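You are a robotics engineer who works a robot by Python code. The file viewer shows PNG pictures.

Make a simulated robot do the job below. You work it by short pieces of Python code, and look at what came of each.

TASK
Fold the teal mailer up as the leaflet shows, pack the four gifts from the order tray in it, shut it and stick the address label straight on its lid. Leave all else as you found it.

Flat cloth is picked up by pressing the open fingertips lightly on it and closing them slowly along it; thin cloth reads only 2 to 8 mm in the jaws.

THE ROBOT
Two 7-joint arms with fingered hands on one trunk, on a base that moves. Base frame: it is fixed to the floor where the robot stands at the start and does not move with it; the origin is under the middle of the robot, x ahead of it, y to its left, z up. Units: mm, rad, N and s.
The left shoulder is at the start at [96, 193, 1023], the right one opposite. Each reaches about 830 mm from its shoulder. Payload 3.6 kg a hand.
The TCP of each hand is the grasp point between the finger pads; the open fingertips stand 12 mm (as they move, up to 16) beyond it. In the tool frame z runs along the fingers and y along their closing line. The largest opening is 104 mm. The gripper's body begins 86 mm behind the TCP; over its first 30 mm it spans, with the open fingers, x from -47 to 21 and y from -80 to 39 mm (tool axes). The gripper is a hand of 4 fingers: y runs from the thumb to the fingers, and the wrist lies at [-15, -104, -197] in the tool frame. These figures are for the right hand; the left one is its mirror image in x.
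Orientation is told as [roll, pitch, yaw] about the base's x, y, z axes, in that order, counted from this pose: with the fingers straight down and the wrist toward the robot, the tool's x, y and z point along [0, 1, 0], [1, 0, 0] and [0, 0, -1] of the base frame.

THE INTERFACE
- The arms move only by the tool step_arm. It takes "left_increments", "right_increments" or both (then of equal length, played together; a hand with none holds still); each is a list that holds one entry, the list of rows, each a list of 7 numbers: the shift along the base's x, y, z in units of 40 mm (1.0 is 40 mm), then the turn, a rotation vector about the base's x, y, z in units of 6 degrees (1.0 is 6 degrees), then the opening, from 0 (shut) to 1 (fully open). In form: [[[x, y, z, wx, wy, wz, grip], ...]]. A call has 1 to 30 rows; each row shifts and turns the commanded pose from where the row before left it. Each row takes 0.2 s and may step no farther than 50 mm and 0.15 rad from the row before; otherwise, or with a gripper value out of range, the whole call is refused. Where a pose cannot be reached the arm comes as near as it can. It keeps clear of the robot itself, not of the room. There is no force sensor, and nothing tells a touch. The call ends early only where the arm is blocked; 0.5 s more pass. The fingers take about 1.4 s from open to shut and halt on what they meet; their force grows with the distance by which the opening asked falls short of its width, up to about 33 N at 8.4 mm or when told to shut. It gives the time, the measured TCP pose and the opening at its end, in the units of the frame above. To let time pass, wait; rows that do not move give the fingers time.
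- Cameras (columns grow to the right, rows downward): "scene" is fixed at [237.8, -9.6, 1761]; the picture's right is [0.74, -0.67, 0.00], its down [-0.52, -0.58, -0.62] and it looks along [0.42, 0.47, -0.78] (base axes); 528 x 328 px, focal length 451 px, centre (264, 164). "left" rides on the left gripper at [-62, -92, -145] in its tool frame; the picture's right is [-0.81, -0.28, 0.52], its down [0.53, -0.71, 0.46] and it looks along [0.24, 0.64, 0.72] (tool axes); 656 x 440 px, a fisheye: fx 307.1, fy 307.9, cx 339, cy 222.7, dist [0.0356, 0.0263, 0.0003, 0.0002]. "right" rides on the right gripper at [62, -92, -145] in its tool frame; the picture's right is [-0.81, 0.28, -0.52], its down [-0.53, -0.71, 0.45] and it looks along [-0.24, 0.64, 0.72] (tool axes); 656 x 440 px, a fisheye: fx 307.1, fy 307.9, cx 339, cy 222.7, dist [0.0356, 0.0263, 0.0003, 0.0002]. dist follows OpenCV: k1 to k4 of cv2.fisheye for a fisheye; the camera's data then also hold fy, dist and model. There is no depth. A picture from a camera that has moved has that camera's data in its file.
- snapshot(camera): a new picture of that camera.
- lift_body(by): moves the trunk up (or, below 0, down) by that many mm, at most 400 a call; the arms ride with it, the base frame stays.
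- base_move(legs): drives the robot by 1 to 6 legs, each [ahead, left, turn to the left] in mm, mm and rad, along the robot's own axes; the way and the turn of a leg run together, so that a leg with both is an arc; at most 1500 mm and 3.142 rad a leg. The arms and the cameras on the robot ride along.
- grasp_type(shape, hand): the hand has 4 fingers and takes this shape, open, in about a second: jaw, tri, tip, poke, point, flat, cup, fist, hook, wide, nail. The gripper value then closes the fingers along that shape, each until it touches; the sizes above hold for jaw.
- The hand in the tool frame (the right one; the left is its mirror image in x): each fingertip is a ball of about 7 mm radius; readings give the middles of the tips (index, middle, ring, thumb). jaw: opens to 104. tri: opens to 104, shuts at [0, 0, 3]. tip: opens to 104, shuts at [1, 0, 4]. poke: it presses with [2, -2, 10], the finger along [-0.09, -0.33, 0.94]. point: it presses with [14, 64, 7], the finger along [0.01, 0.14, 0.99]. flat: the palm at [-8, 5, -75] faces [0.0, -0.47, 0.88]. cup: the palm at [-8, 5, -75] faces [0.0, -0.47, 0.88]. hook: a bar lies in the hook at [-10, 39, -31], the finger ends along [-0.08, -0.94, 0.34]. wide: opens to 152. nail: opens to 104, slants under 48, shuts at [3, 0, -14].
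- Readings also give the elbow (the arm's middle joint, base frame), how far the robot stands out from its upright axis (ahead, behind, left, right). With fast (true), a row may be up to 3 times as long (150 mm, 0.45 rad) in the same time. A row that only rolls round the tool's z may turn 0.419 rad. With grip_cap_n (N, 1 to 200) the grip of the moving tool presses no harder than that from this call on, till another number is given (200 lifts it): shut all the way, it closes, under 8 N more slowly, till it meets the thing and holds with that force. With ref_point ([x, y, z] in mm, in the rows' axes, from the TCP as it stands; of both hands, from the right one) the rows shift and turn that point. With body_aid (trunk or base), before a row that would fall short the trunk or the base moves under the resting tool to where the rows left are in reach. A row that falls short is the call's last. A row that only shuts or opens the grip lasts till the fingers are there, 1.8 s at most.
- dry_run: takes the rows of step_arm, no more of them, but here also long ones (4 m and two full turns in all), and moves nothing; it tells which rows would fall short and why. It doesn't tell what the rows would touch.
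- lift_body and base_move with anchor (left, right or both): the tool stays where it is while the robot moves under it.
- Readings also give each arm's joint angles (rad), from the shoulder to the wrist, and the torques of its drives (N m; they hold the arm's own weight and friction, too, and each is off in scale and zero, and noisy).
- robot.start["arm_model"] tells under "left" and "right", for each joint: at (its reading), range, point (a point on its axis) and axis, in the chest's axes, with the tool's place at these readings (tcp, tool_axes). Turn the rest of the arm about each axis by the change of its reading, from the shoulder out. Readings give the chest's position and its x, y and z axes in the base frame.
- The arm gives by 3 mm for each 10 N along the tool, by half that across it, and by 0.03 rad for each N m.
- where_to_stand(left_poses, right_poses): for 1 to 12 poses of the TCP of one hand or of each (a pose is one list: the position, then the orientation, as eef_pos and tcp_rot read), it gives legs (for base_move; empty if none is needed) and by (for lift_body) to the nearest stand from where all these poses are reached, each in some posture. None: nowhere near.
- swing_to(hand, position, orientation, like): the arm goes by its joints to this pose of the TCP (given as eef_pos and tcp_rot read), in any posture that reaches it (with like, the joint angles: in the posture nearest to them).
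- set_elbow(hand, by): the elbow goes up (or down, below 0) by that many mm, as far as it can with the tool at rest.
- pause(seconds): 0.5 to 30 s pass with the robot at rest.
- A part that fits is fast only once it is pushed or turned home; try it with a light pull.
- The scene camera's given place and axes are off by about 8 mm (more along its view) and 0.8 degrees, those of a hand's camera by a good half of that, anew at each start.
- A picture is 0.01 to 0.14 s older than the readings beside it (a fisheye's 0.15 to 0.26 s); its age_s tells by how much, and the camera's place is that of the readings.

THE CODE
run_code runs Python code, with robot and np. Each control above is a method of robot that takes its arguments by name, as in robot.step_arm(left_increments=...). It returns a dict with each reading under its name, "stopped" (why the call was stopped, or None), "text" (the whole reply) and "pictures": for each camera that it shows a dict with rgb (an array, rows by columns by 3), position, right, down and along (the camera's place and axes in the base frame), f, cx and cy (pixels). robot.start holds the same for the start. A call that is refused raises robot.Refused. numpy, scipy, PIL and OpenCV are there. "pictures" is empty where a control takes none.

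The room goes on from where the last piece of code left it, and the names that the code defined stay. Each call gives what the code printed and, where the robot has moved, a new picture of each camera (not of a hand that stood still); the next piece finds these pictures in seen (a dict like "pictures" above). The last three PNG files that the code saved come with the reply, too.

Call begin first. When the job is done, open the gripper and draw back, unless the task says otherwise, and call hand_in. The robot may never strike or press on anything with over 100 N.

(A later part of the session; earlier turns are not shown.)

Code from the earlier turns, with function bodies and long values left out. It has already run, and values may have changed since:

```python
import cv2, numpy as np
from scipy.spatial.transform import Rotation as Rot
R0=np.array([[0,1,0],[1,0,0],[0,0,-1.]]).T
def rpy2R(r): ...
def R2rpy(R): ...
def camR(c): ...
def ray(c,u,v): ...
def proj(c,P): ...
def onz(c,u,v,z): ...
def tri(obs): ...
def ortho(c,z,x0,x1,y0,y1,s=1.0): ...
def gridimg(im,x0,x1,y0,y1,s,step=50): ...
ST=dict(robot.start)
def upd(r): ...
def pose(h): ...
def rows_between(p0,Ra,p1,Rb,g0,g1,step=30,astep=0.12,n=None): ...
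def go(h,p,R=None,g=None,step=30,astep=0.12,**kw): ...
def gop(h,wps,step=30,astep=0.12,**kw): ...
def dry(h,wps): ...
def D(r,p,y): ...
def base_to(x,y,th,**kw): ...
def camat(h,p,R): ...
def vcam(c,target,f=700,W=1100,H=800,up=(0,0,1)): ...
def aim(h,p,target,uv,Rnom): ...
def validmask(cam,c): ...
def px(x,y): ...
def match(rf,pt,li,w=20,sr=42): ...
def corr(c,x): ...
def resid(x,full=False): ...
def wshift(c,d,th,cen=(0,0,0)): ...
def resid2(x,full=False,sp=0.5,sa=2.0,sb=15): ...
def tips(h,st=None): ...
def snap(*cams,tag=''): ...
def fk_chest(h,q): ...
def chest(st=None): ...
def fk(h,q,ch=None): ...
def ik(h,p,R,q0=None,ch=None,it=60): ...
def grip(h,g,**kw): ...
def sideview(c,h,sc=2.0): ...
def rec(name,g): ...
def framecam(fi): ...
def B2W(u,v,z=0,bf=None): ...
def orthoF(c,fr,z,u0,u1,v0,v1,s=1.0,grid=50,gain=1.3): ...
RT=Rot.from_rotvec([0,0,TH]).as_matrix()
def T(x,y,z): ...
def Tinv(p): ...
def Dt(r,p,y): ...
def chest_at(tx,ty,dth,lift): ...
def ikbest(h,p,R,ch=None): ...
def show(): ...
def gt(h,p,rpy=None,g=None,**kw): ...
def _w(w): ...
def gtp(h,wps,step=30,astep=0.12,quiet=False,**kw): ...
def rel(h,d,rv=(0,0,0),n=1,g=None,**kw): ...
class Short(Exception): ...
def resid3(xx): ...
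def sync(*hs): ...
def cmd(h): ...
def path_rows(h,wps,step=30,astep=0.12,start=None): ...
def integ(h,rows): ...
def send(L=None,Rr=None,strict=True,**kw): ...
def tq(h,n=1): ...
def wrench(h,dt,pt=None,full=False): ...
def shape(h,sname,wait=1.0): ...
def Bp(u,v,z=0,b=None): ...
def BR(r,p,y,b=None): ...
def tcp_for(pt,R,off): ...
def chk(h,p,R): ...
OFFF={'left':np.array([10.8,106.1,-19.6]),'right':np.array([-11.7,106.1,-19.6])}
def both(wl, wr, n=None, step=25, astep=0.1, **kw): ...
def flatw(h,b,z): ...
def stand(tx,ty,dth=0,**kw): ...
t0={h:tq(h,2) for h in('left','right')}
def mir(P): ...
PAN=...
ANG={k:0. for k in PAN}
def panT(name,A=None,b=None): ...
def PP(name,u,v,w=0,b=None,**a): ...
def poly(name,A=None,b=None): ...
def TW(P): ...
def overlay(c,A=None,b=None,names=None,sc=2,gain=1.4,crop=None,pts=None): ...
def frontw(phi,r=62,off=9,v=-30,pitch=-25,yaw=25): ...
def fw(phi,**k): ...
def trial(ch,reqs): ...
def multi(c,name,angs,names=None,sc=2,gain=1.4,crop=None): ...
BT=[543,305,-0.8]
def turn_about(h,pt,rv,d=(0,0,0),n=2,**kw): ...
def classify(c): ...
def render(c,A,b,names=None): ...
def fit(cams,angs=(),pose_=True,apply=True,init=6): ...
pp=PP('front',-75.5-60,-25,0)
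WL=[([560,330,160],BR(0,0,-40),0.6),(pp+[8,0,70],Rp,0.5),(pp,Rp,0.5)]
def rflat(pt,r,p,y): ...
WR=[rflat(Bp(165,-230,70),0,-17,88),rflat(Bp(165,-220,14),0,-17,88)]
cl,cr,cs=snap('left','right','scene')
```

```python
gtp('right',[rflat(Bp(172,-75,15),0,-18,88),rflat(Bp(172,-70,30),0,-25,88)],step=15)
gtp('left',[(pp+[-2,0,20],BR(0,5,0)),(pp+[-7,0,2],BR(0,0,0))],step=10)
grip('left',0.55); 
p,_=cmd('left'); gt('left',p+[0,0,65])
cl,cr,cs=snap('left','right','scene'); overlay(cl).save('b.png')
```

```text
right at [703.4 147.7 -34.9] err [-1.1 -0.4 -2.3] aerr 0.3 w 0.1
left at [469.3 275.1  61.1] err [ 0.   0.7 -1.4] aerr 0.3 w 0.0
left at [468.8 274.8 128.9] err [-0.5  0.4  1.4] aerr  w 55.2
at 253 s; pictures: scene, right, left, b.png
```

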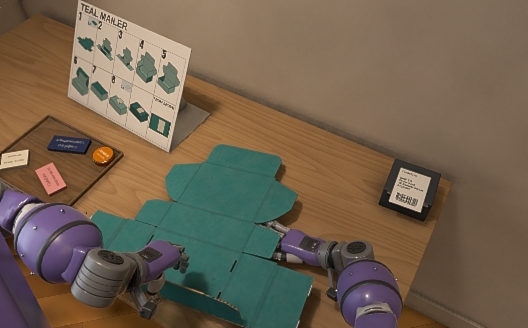

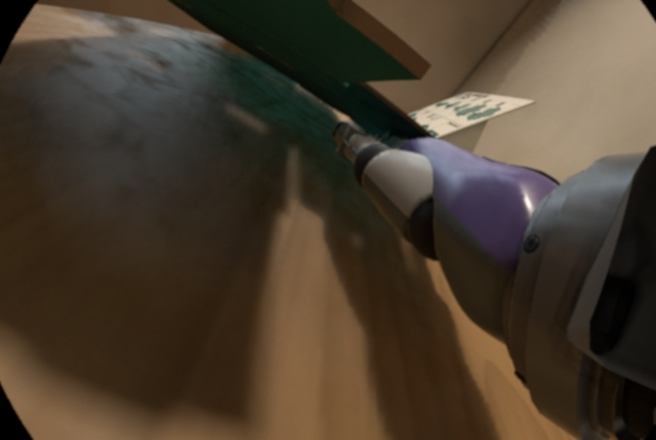

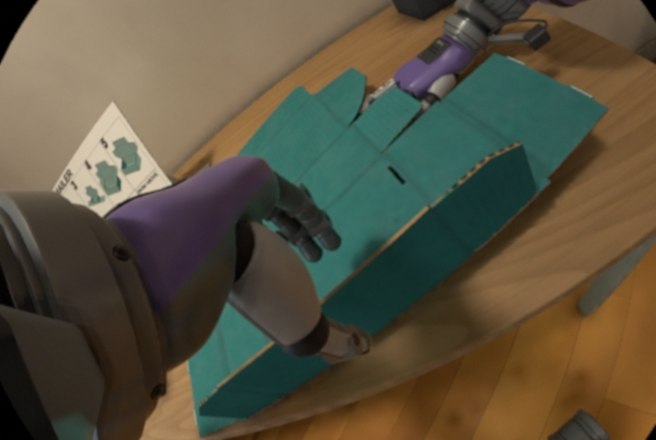

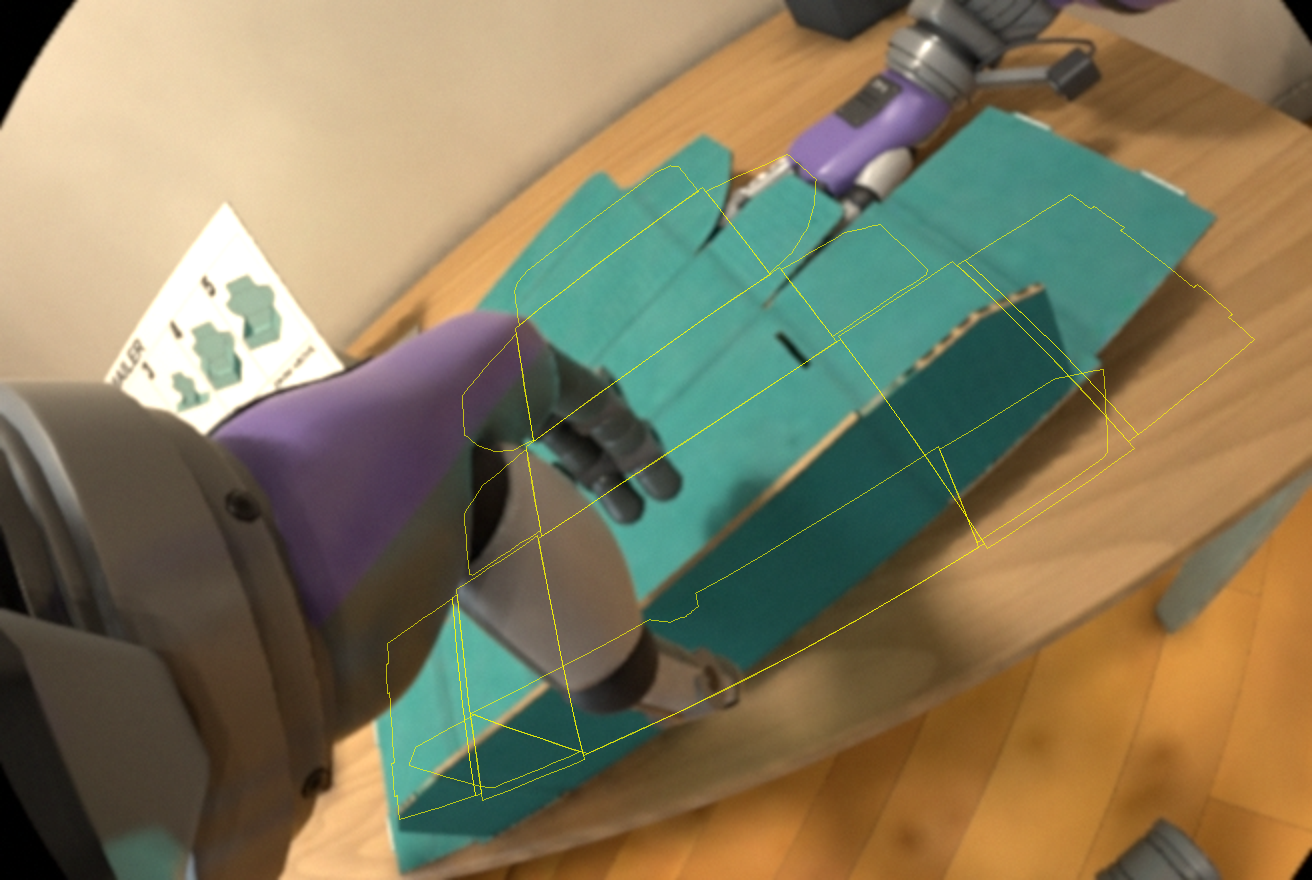

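```python
gtp('left',[(Bp(-10,0,140),BR(0,0,-45),0.8),(Bp(20,5,120),BR(0,0,-90),1.0),(Bp(20,5,70),)],grip_cap_n=200)
t0['left']=tq('left',2)
gtp('left',[(Bp(20,5,25),),(Bp(20,5,5),)],step=8)
print(wrench('left',tq('left',2)-t0['left']),Tinv(tips('left')))
cl,cr,cs=snap('left','right','scene'); ANG['back']=22; ANG['front']=95
fit([cl,cs],['back','front','eBR','lid']); overlay(cl).save('a.png'); overlay(cs,sc=3).save('b.png')
```

```text
left at [564.1 308.1  68.4] err [ 1.2  1.3 -1.6] aerr 0.2 w 101.9
left at [565.3 307.9  12.8] err [2.4 1.1 7.8] aerr  w 103.1
[ 3.4  1.7 18. ] [[561.6 249.6  11.1]
 [578.3 249.8  11. ]
 [595.6 250.5  15.6]
 [561.9 367.9  10.2]]
fit [538.9 318.1   9. ] {'back': np.float64(28.8), 'front': np.float64(95.0), 'eBR': np.float64(-16.1), 'lid': np.float64(0.0)} cost 20430 -> 1060
at 260 s; pictures: scene, right, left, a.png, b.png
```

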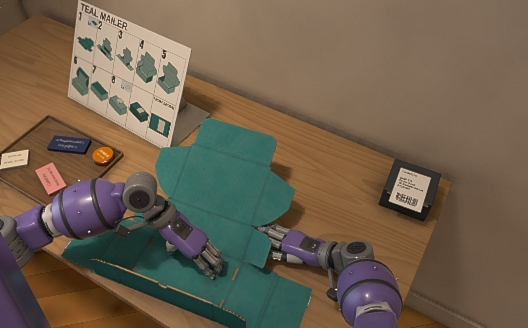

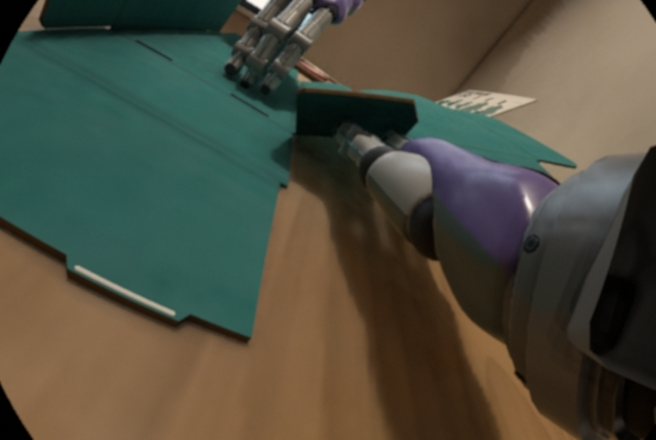

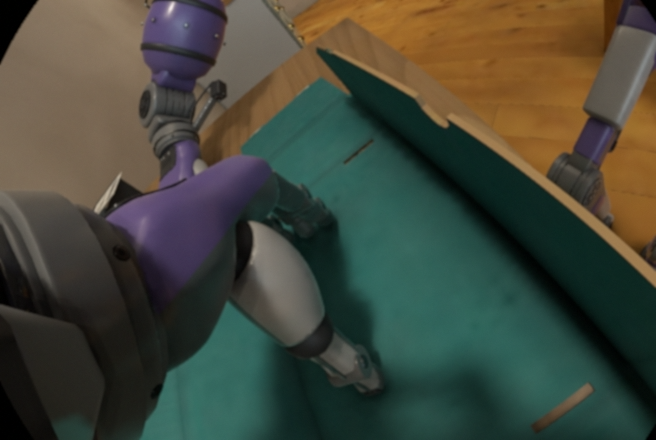

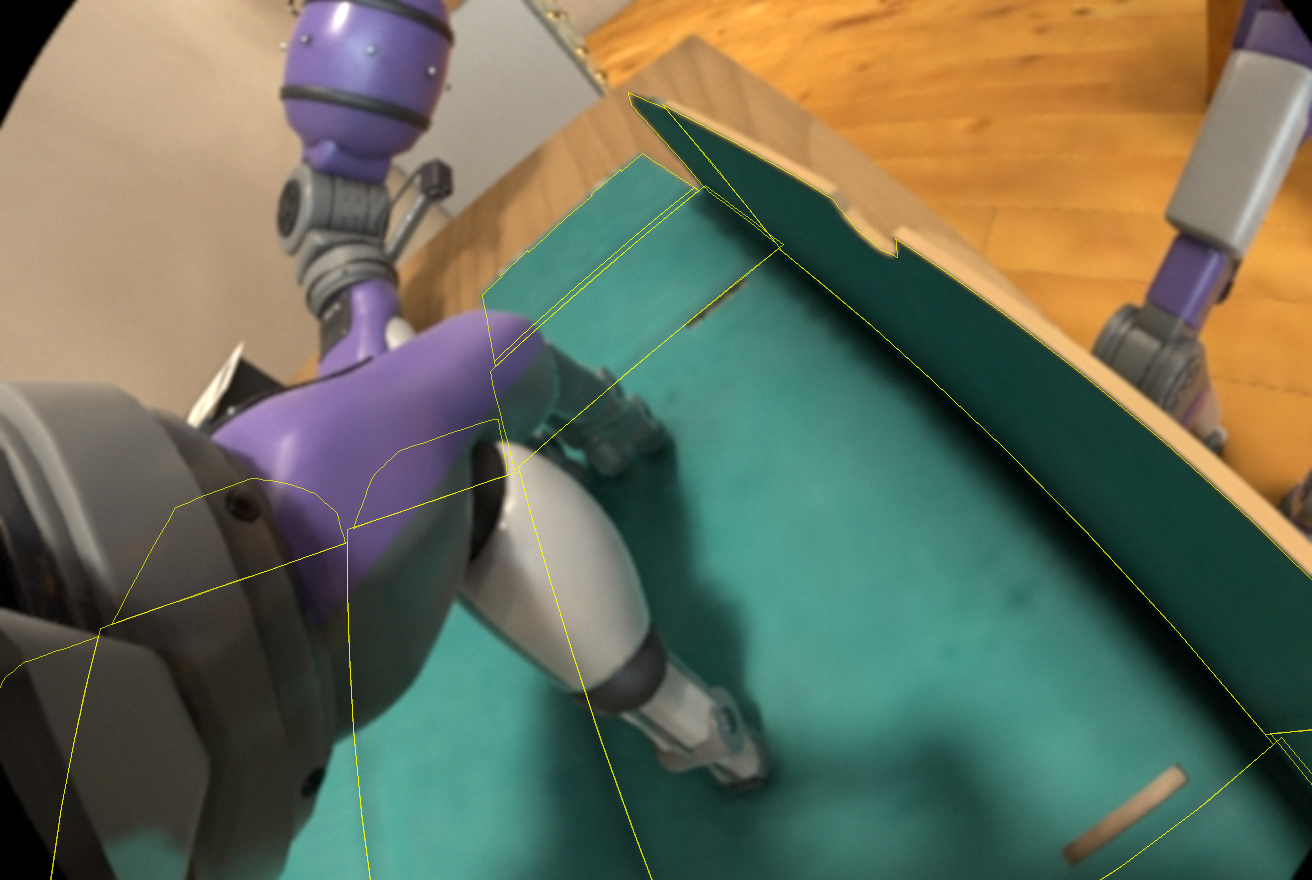

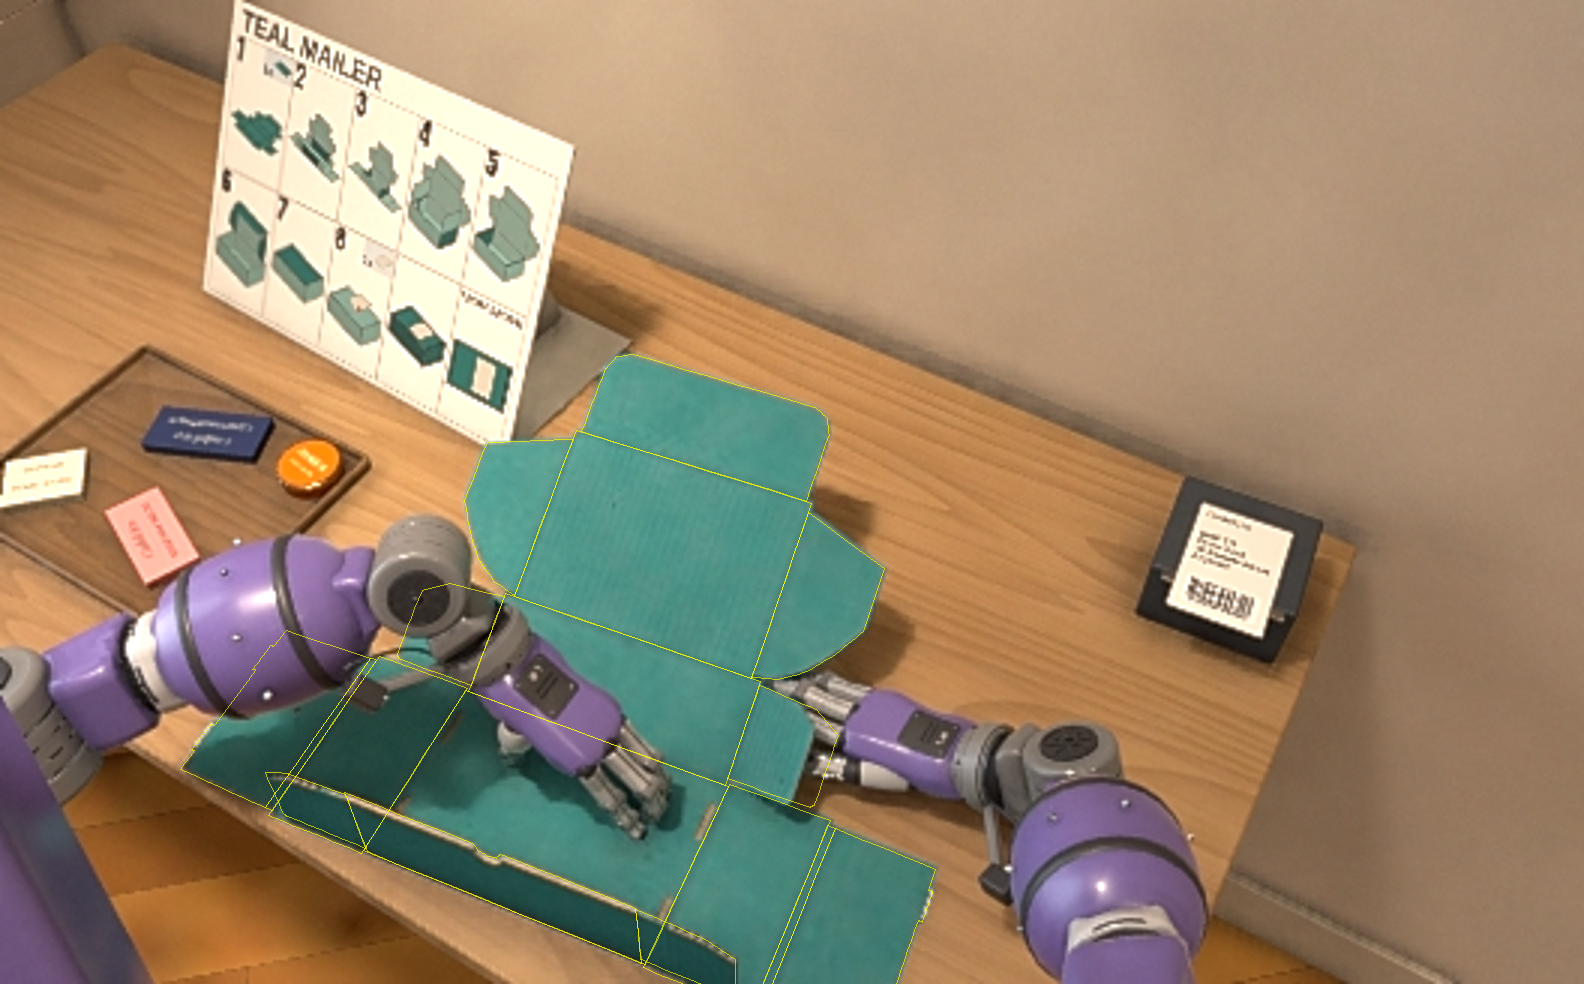

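```python
ANG['eBR']=25
def handcaps(h,shp,g=1.0):
    C=[]; xs=(6,-11,-27)
    def ch(name,pts,rs):
        for i in range(len(pts)-1): C.append((name,np.array(pts[i],float),np.array(pts[i+1],float),rs[i],rs[i+1]))
    for x_ in xs: ch('palm',[(x_,24,-80),(x_*0.6-5,-42,-112)],(12,17))
    ch('wrist',[(-12,-66,-130),(-15,-104,-197)],(33,48)); ch('cam',[(15,-80,-140),(62,-92,-148),(66,-100,-158)],(8,14,18))
    names=('index','middle','ring'); tb=(14,-29,-92)
    I=lambda *a:np.array([np.interp(g,[0,0.5,1],[p[k] for p in a]) for k in range(2)])
    if shp in('jaw','tri','tip'):
        for k,(n,x_) in enumerate(zip(names,xs)):
            if (shp=='tri' and k==2) or (shp=='tip' and k>0): ch(n,[(x_,29,-78),(x_,30,-30),(x_,0,-30),(x_,-6,-52)],(9,9,8,7)); continue
            dz=(0,0,-4)[k]; ch(n,[(x_,29,-78),(x_,*(I((28,-31),(49,-31),(59,-39))+[0,dz])),(x_,*(I((14,-8),(41,-9),(57,-12))+[0,dz])),(x_,*(I((5,4),(33,4),(59,4))+[0,dz]))],(9,9,8,7.5))
        ch('thumb',[tb,(8,*I((-24,-45),(-45,-48),(-45,-50))),(3,*I((-12,-15),(-42,-15),(-55,-17))),(0,*I((-6,2),(-32,2),(-59,2)))],(15,12,9,7.5))
    elif shp=='flat':
        for n,x_,t in zip(names,xs,((11,95,-23),(-11,106,-20),(-32,98,-23))): ch(n,[(x_,29,-78),t],(10,7.5))
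        ch('thumb',[tb,(25,8,-73),(41,56,-47)],(15,12,7.5))
    elif shp=='poke':
        ch('index',[(6,29,-78),(6,15,-37),(3.5,3.6,-13),(2,-2,3)],(9,9,8,7.5))
        for n,x_ in zip(names[1:],xs[1:]): ch(n,[(x_,29,-78),(x_,32,-32),(x_,2,-30),(x_,-6,-50)],(9,9,8,7))
        ch('thumb',[tb,(14,-33,-52),(14,-10,-32),(10,5,-39)],(15,12,9,7.5))
    elif shp=='point':
        ch('index',[(6,29,-78),(10,55,-40),(13,61,-15),(14,63,0)],(9,9,8,7.5))
        for n,x_ in zip(names[1:],xs[1:]): ch(n,[(x_,29,-78),(x_,32,-32),(x_,2,-30),(x_,-7,-55)],(9,9,8,7))
        ch('thumb',[tb,(18,-12,-58),(19,16,-38),(18,32,-27)],(15,12,9,7.5))
    P=[];Rr=[];N=[]
    for n,a,b,r0,r1 in C:
        k=max(2,int(np.linalg.norm(b-a)/6)+1)
        P.append(np.linspace(a,b,k)); Rr.append(np.linspace(r0,r1,k)); N+=[n]*k
    P=np.vstack(P)
    if h=='left': P=P*[-1,1,1]
    return P,np.concatenate(Rr),np.array(N)
from matplotlib.path import Path as MPath
def pdist(name,Pw,A=None,b=None):
    R,t=panT(name,A,b); q=(Pw-t)@R; pl=np.array(PAN[name][3],float)
    ins=MPath(pl).contains_points(q[:,:2]); a=pl; e=np.roll(pl,-1,0)-pl
    s_=np.clip(((q[:,None,:2]-a)*e).sum(-1)/(e*e).sum(-1),0,1); de=np.linalg.norm(q[:,None,:2]-(a+s_[...,None]*e),axis=-1).min(1)
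    return np.hypot(np.where(ins,0,de),q[:,2])-1.4
def clear(h,shp,w,g=1.0,b=None,lim=15,ret=False,**a):
    A=dict(ANG);A.update(a); P,r,N=handcaps(h,shp,g); R=w[1] if np.shape(w[1])==(3,3) else D(*w[1]); Pw=np.asarray(w[0])+P@R.T; out={}
    for n in PAN:
        d=pdist(n,Pw,A,b)-r; i=d.argmin()
        if d[i]<lim: out[n]=(round(float(d[i]),1),str(N[i]))
    d=np.where((Pw[:,0]>423-r)&(Pw[:,1]>-147-r),Pw[:,2]-r,999); i=d.argmin()
    if d[i]<lim: out['table']=(round(float(d[i]),1),str(N[i]))
    return out
def cur(h): p,R=pose(h); return (Tinv(p),RT.T@R)
print(clear('right','flat',cur('right')),clear('left','jaw',cur('left')))
def backw(phi,r=118,v=-75,psi=None,off=9.5,roll=None):
    psi=float(np.interp(phi,[25,45,70],[0,12,20])) if psi is None else psi
    roll=phi if roll is None else roll
    R=BR(0,0,0)@R0.T@Rot.from_euler('y',-roll,degrees=True).as_matrix()@D(0,-28-psi,90)
    return (tcp_for(PP('back',75.5+r,v,-off,back=phi),R,OFFF['right']),R)
for phi in(29,45,60,75,90,110,130):
    w=backw(phi); print(phi,clear('right','flat',w,back=phi,eBR=0),chk('right',*w)); print('     ',clear('left','jaw',cur('left'),back=phi))
```

```text
Traceback (most recent call last):
  File "code60", line 34, in <module>
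    from matplotlib.path import Path as MPath
ModuleNotFoundError: No module named 'matplotlib'
at 260 s; pictures: none, as the robot has not moved
```

```python
def inpoly(pl,q):
    a=pl; b=np.roll(pl,-1,0); x_,y_=q[:,None,0],q[:,None,1]
    with np.errstate(divide='ignore',invalid='ignore'):
        c=((a[:,1]>y_)!=(b[:,1]>y_))&(x_<(b[:,0]-a[:,0])*(y_-a[:,1])/(b[:,1]-a[:,1])+a[:,0])
    return c.sum(1)%2==1
def pdist(name,Pw,A=None,b=None):
    R,t=panT(name,A,b); q=(Pw-t)@R; pl=np.array(PAN[name][3],float)
    ins=inpoly(pl,q[:,:2]); a=pl; e=np.roll(pl,-1,0)-pl
    s_=np.clip(((q[:,None,:2]-a)*e).sum(-1)/(e*e).sum(-1),0,1); de=np.linalg.norm(q[:,None,:2]-(a+s_[...,None]*e),axis=-1).min(1)
    return np.hypot(np.where(ins,0,de),q[:,2])-1.4
def clear(h,shp,w,g=1.0,b=None,lim=12,**a):
    A=dict(ANG);A.update(a); P,r,N=handcaps(h,shp,g); R=w[1] if np.shape(w[1])==(3,3) else D(*w[1]); Pw=np.asarray(w[0])+P@R.T; out={}
    for n in PAN:
        d=pdist(n,Pw,A,b)-r; i=d.argmin()
        if d[i]<lim: out[n]=f'{d[i]:.0f} {N[i]}'
    d=np.where((Pw[:,0]>423-r)&(Pw[:,1]>-147-r),Pw[:,2]-r,999); i=d.argmin()
    if d[i]<lim: out['table']=f'{d[i]:.0f} {N[i]}'
    return out
def cur(h): p,R=pose(h); return (Tinv(p),RT.T@R)
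def Rb(b=None): return Rot.from_euler('z',(BT if b is None else b)[2],degrees=True).as_matrix()
def Rax(ax,deg): return Rot.from_euler(ax,deg,degrees=True).as_matrix()
print(clear('right','flat',cur('right')),clear('left','jaw',cur('left')))
def backw(phi,r=118,v=-75,psi=None,off=9.5,roll=None):
    psi=float(np.interp(phi,[25,45,70],[0,12,20])) if psi is None else psi
    roll=phi if roll is None else roll
    R=Rb()@Rax('y',-roll)@D(0,-28-psi,90)
    return (tcp_for(PP('back',75.5+r,v,-off,back=phi),R,OFFF['right']),R)
for phi in(29,45,60,75,90,110,130):
    w=backw(phi); print(phi,clear('right','flat',w,back=phi,eBR=0),chk('right',*w)); print('     ',clear('left','jaw',cur('left'),back=phi))
```

```text
{'back': '1 index', 'eBR': '-4 thumb', 'lid': '10 middle', 'wR': '5 middle'} {'base': '-0 thumb', 'table': '2 thumb'}
29 {'back': '4 index', 'eBR': '1 thumb', 'lid': '-4 middle', 'wR': '-11 ring', 'table': '7 cam'} right e0 a0 mg0.87 q[ 1.6  0.8 -1.   1.  -0.7  1.1  1.1]
      {'base': '-0 thumb', 'table': '2 thumb'}
45 {'back': '8 index', 'eBR': '11 index', 'lid': '0 middle', 'wR': '1 middle', 'table': '-14 cam'} right e0 a0 mg0.84 q[ 1.8  0.8 -1.3  0.9 -0.2  1.2  0.6]
      {'base': '-0 thumb', 'table': '2 thumb'}
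60 {'back': '9 index', 'lid': '0 middle', 'wR': '4 middle', 'table': '-10 cam'} right e0 a0 mg0.79 q[ 1.7  0.8 -1.1  0.9 -0.4  1.2  0.4]
      {'base': '-0 thumb', 'table': '2 thumb'}
75 {'back': '9 index', 'lid': '0 middle', 'wR': '6 middle', 'table': '4 cam'} right e0 a0 mg0.78 q[ 1.6  0.8 -0.9  1.1 -0.4  1.2  0.2]
      {'base': '-0 thumb', 'table': '2 thumb'}
90 {'back': '9 index', 'lid': '0 middle', 'wR': '6 middle'} right e0 a0 mg0.86 q[ 2.   1.  -1.7  1.3  0.2  1.1 -0.4]
      {'base': '-0 thumb', 'lid': '-24 wrist', 'wL': '-20 wrist', 'tuck': '-12 wrist', 'table': '2 thumb'}
110 {'back': '9 index', 'lid': '0 middle', 'wR': '6 middle'} right e0 a0 mg0.02 q[-1.1  2.   1.4  1.5  0.2  1.  -0.7]
      {'base': '-0 thumb', 'back': '-9 ring', 'lid': '-18 palm', 'wL': '-0 wrist', 'tuck': '7 wrist', 'table': '2 thumb'}
130 {'back': '9 index', 'lid': '0 middle', 'wR': '6 middle'} right e0 a0 mg0.77 q[ 0.9  0.8 -0.   1.7 -0.8  1.2 -0.3]
      {'base': '-0 thumb', 'back': '-12 thumb', 'lid': '-13 thumb', 'wL': '9 cam', 'table': '2 thumb'}
at 260 s; pictures: none, as the robot has not moved
```

```python
def touchpose(h,shp,R,pan,uv,off,A,panels,g=1.0,side=-1,b=None):
    # put tool point off near panel point, then shift along the normal till the hand just touches the given panels
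    Rp,tp=panT(pan,A,b); nrm=Rp[:,2]*side
    p=Rp@np.array([uv[0],uv[1],0.])+tp+nrm*45-R@off; P,r,N=handcaps(h,shp,g); Q=P@R.T
    for i in range(14):
        d=min((pdist(n,p+Q,A,b)-r).min() for n in panels)
        if abs(d)<0.1: break
        p=p-nrm*d
    return p,R
def backw2(phi,roll,psi,ya,r=122,v=-70):
    A=dict(ANG); A.update(back=phi,eBR=5,lid=3)
    R=Rb()@Rax('y',-roll)@D(0,-28-psi,90+ya)
    return touchpose('right','flat',R,'back',(75.5+r,v),OFFF['right'],A,['back','lid'])
PB={29:(5,-3,-3),40:(15,0,6),52:(22,4,12),65:(35,8,14),78:(55,12,12),90:(75,16,6),110:(100,18,2),128:(115,18,2)}
for phi,a in PB.items():
    w=backw2(phi,*a); print(phi,clear('right','flat',w,back=phi,eBR=5,lid=3,lim=20),chk('right',*w))
```

```text
29 {'back': '0 thumb', 'eBR': '-9 thumb', 'lid': '2 index', 'wR': '-10 index'} right e0 a0 mg0.82 q[ 1.8  0.8 -1.3  0.9 -0.7  1.2  1.5]
40 {'back': '8 thumb', 'eBR': '-9 thumb', 'lid': '0 index', 'wR': '-7 index'} right e0 a0 mg0.48 q[ 1.6  0.6 -0.6  0.8  1.9 -1.5 -1.8]
52 {'back': '11 index', 'eBR': '-4 thumb', 'lid': '0 index', 'wR': '0 index'} right e0 a0 mg0.53 q[ 1.8  0.7 -1.1  0.7 -0.8  1.5  1.1]
65 {'back': '11 index', 'eBR': '-2 thumb', 'lid': '0 index', 'wR': '1 thumb'} right e0 a0 mg0.54 q[ 1.8  0.8 -1.   0.9  2.3 -1.4 -2.1]
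78 {'back': '9 index', 'eBR': '-1 thumb', 'lid': '0 index', 'wR': '2 index'} right e0 a0 mg0.77 q[ 1.6  0.9 -0.8  1.2 -0.8  1.2  0.8]
90 {'back': '8 index', 'eBR': '4 thumb', 'lid': '0 index', 'wR': '2 index'} right e0 a0 mg0.97 q[ 1.5  1.  -0.9  1.4 -0.5  1.   0.4]
110 {'back': '7 index', 'eBR': '7 thumb', 'lid': '0 middle', 'wR': '3 index'} right e0 a0 mg0.89 q[ 1.1  0.9 -0.3  1.6 -0.7  1.1  0.1]
128 {'back': '7 index', 'eBR': '5 thumb', 'lid': '0 index', 'wR': '3 index'} right e0 a0 mg0.73 q[ 0.9  0.9 -0.1  1.8 -0.8  1.1 -0.1]
at 260 s; pictures: none, as the robot has not moved
```

```python
def bw(phi):
    ks=sorted(PB); return backw2(phi,*[float(np.interp(phi,ks,[PB[k][i] for k in ks])) for i in range(3)])
W=[bw(a) for a in(40,52,64,75)]
print(dry('right',[_w(w) for w in W+[bw(a) for a in(90,110,128)]])[:300])
gtp('right',W,step=8,astep=0.06); upd(robot.pause(seconds=2))
cl,cr,cs=snap('left','right','scene'); ANG['back']=73
fit([cl,cs],['back','front','lid']); overlay(cs,sc=3).save('b.png'); show()
```

```text
every row is in reach
right fingertips at the last pose, as now bent (base frame): [[481.0, 390.0, 862.0], [465.0, 394.0, 880.0], [466.0, 386.0, 902.0], [521.0, 359.0, 843.0]]
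right at [744.3 209.2  64.7] err [ 1.1  1.4 -1.4] aerr 0.4 w 96.0
fit [538.9 316.2   9.2] {'back': np.float64(79.0), 'front': np.float64(95.0), 'lid': np.float64(-0.8)} cost 5290 -> 1385
left [564.2 307.   12.4] [  0.6  -1.4 -88.6] w 96.2 jaw q [1.89, 0.36, -1.26, 1.51, 1.74, -1.26, -0.82] el [348. 595. 168.]
right [743.  208.   63.4] [-51.5 -15.8 136.8] w 96.0 flat q [-0.9, 2.21, 1.19, 1.17, -0.04, 1.09, 0.46] el [ 491. -102.  249.]
base [ 71.  209.2] 18.1 chest [144.8 232.9 264. ] trunk [-259.0, 277.0] t 267.2
at 267 s; pictures: scene, right, b.png
```

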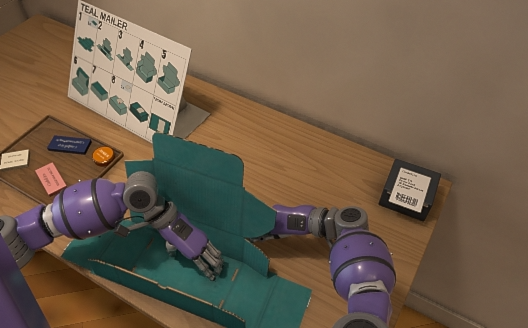

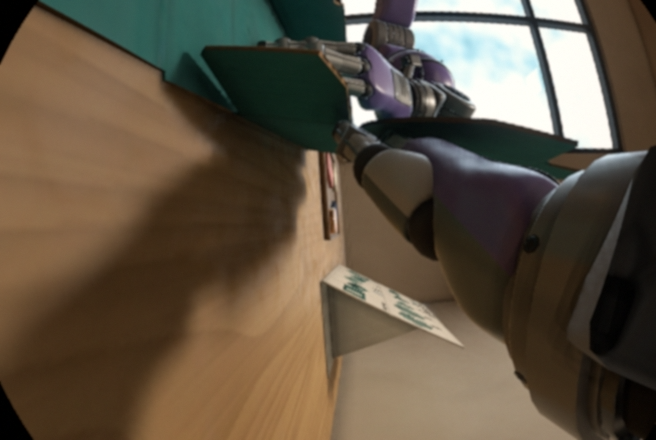

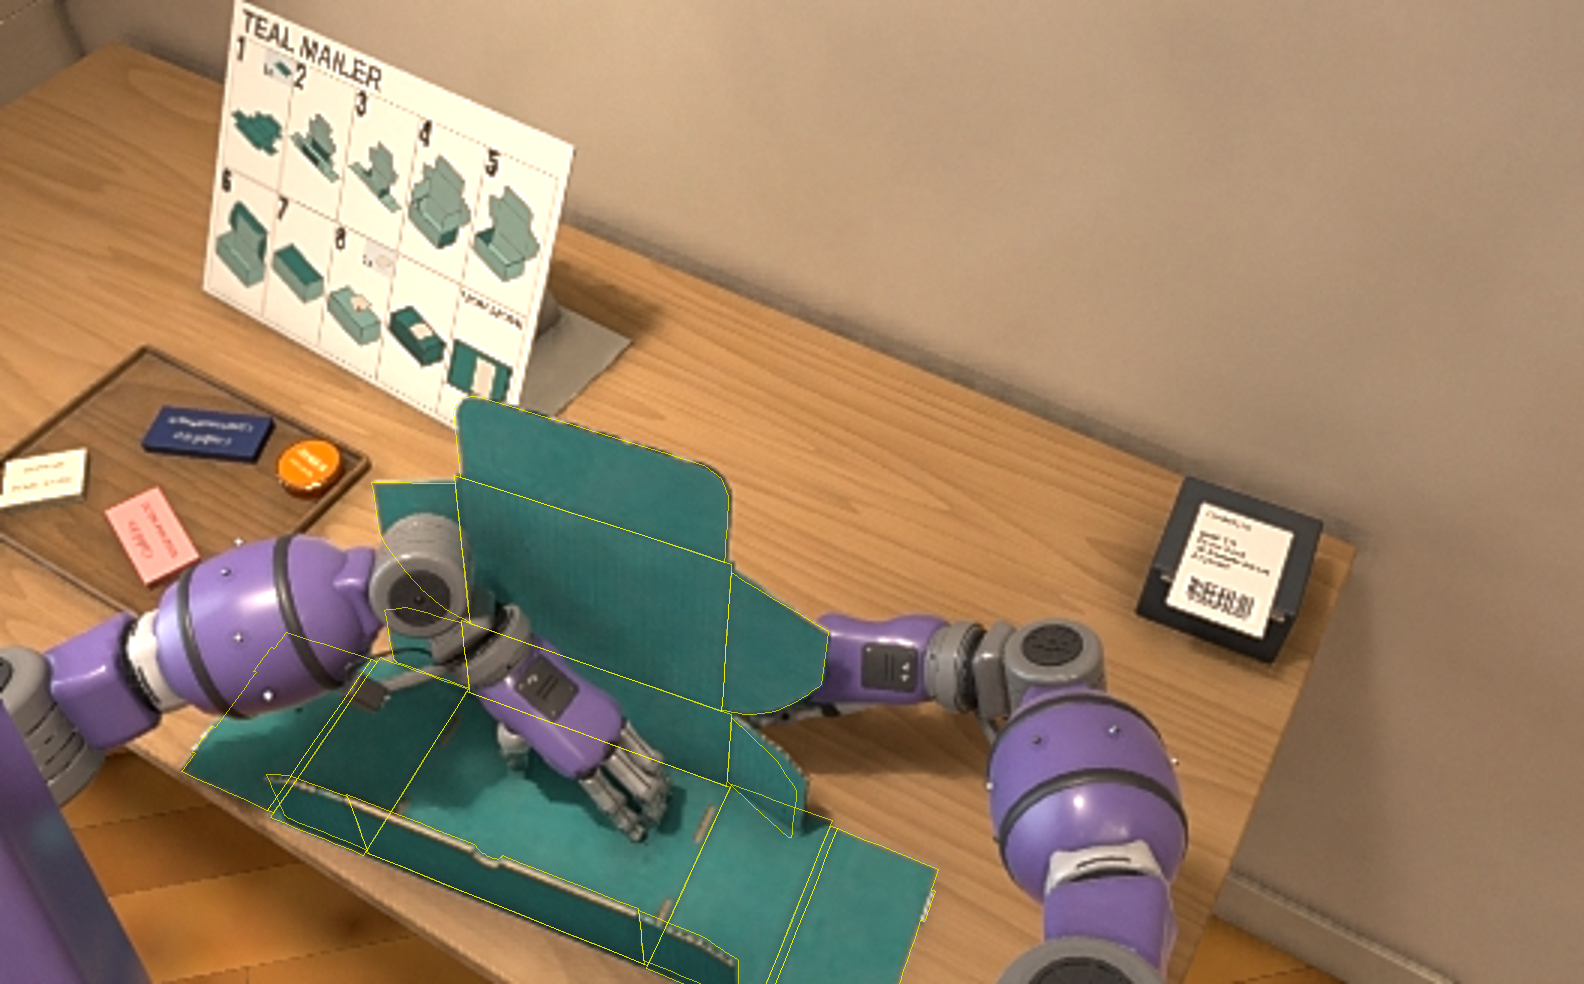

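```python
gtp('right',[bw(a) for a in(64,52,44)],step=12,astep=0.08)
ANG['eBR']=10; ANG['lid']=0
def lflat(pt,r,p,y): 
    R=BR(r,p,y); return (tcp_for(pt,R,OFFF['left']),R)
for u,v,pit,yw in[(-10,10,-12,-90),(-12,10,-15,-88),(-15,20,-15,-86),(-10,0,-17,-88)]:
    w=lflat(Bp(u,v,9),0,pit,yw); print(u,v,pit,yw,clear('left','flat',w,back=126,lim=15),chk('left',*w))
cl,cs=snap('left','scene'); ANG['back']=55; fit([cl,cs],['back','lid','eBR'])
```

```text
right at [756.2 196.1   5.5] err [-0.6  0.2 -1.8] aerr 0.3 w 96.0
-10 10 -12 -90 {'base': '-1 middle', 'front': '3 thumb', 'back': '11 palm', 'eFL': '12 thumb', 'eBL': '10 palm', 'lid': '13 palm', 'wL': '4 wrist', 'table': '2 middle'} left e0 a0 mg0.62 q[ 1.3  0.7 -0.7  1.7  1.7 -1.4 -1. ]
-12 10 -15 -88 {'base': '-1 middle', 'front': '-1 thumb', 'eFL': '7 thumb', 'wL': '14 wrist', 'table': '2 middle'} left e0 a0 mg0.73 q[ 1.8  0.9 -1.5  1.8  2.1 -0.9 -1.2]
-15 20 -15 -86 {'base': '-1 middle', 'front': '-6 thumb', 'eFL': '-1 thumb', 'table': '2 middle'} left e0 a0 mg0.71 q[ 1.8  0.9 -1.5  1.8  2.1 -0.9 -1.2]
-10 0 -17 -88 {'base': '-1 index', 'front': '1 thumb', 'eFL': '11 thumb', 'wL': '12 wrist', 'table': '2 index'} left e0 a0 mg0.71 q[ 1.3  0.7 -0.7  1.8  1.7 -1.3 -1. ]
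fit [538.9 317.8   9. ] {'back': np.float64(49.8), 'lid': np.float64(2.2), 'eBR': np.float64(14.1)} cost 1555 -> 1052
at 272 s; pictures: scene, right
```

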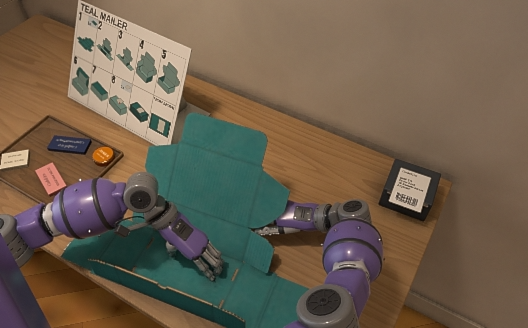

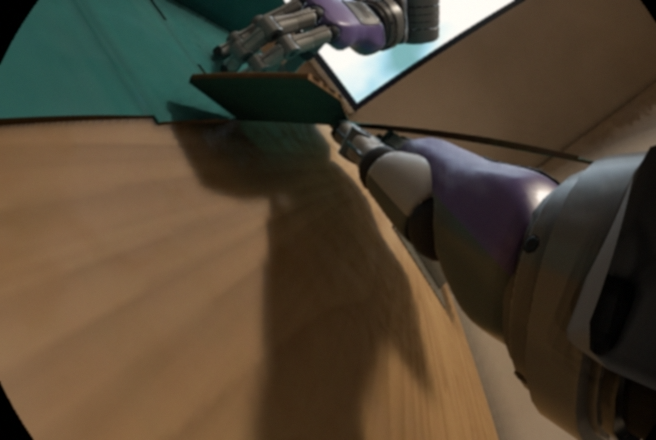

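```python
p,_=cmd('left'); gtp('left',[(p+[0,0,40],),(Bp(-5,60,130),BR(0,-5,-88))])
shape('left','flat',1.0)
W=[lflat(Bp(-3,10,100),0,-14,-88),lflat(Bp(-3,10,22),0,-14,-88)]
print(clear('left','flat',W[1]),dry('left',[_w(w) for w in W])[:100])
gtp('left',W); t0['left']=tq('left',2)
gtp('left',[lflat(Bp(-3,10,-4),0,-14,-88)],step=8)
print(wrench('left',tq('left',2)-t0['left'],tips('left')[1]),Tinv(tips('left')),clear('left','flat',cur('left'),back=125))
cl,cs=snap('left','scene'); fit([cl,cs],['back','lid']); overlay(cl).save('a.png')
```

```text
left at [525.5 377.7 129.8] err [ 1.   1.4 -0.2] aerr 0.5 w 102.5
{'front': '7 thumb'} every row is in reach
left fingertips at the last pose, as now bent (base frame): [[397.0, 464.0, 79
left at [505.2 423.8 -24. ] err [ 0.2  2.3 -1.3] aerr 0.2 w 0.2
left at [505.7 422.8 -44.4] err [0.7 1.3 4.3] aerr 2.1 w 0.2
[-1.4  4.5  9.7] [[510.2 334.9   8.6]
 [535.1 327.4   8.7]
 [553.9 342.7   9.3]
 [472.9 375.3  15.9]] {'base': '-6 index', 'front': '9 thumb', 'table': '-3 index'}
fit [538.9 311.4   9. ] {'back': np.float64(50.1), 'lid': np.float64(1.5)} cost 5554 -> 4835
at 282 s; pictures: scene, left, a.png
```

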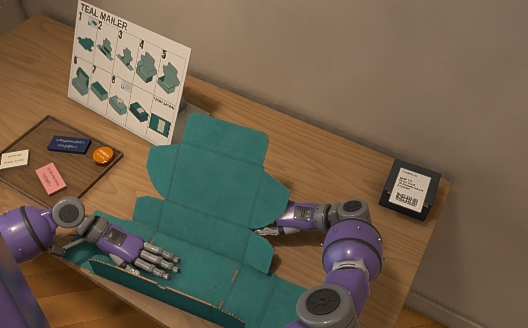

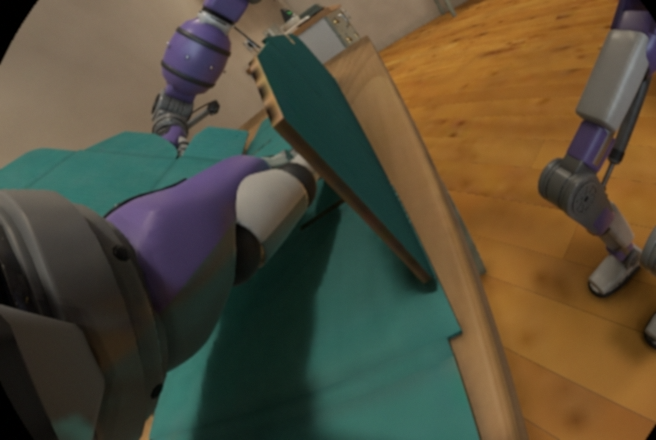

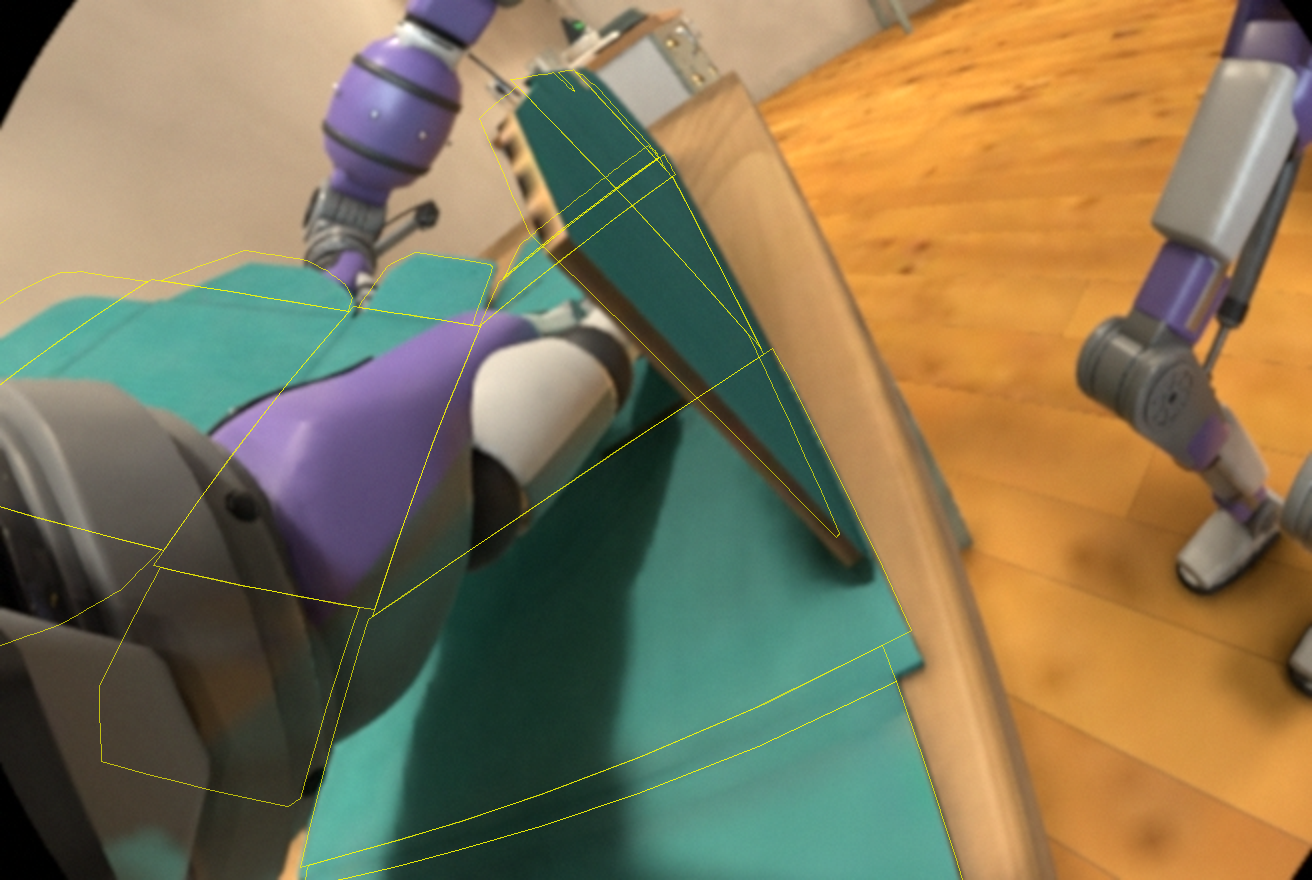

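```python
fit([cs],['back','lid']); BT[:]=[538.9,317.5,9.0]
def bw(phi):
    ks=sorted(PB); return backw2(phi,*[float(np.interp(phi,ks,[PB[k][i] for k in ks])) for i in range(3)],r=float(np.interp(phi,[60,90],[122,108])),v=-55)
gtp('right',[bw(a) for a in(52,64,78,90,103,116)],step=9,astep=0.07); upd(robot.pause(seconds=2))
cs,cr,cl=snap('scene','right','left'); c_hold=cs
gtp('right',[bw(a) for a in(103,90,76)],step=12,astep=0.08); upd(robot.pause(seconds=1))
ANG['back']=117; fit([c_hold],['back','lid'],apply=False); overlay(c_hold,sc=3).save('a.png')
cs,cr,cl=snap('scene','right','left'); ANG['back']=88
fit([cs],['back','lid']); overlay(cs,sc=3).save('b.png'); overlay(cr).save('c.png')
```

```text
fit [537.4 314.8   8.5] {'back': np.float64(49.0), 'lid': np.float64(1.1)} cost 618 -> 559
right at [680.1 224.4 116.7] err [-0.1  0.9  1.1] aerr 1.1 w 0.1
right at [739.4 222.4  58.5] err [ 0.2  0.2 -2.3] aerr 0.5 w 0.1
fit [536.6 317.1   8.7] {'back': np.float64(123.0), 'lid': np.float64(1.1)} cost 699 -> 577
fit [537.4 315.2   8.6] {'back': np.float64(81.6), 'lid': np.float64(2.2)} cost 2633 -> 593
at 295 s; pictures: scene, right, a.png, b.png, c.png
```

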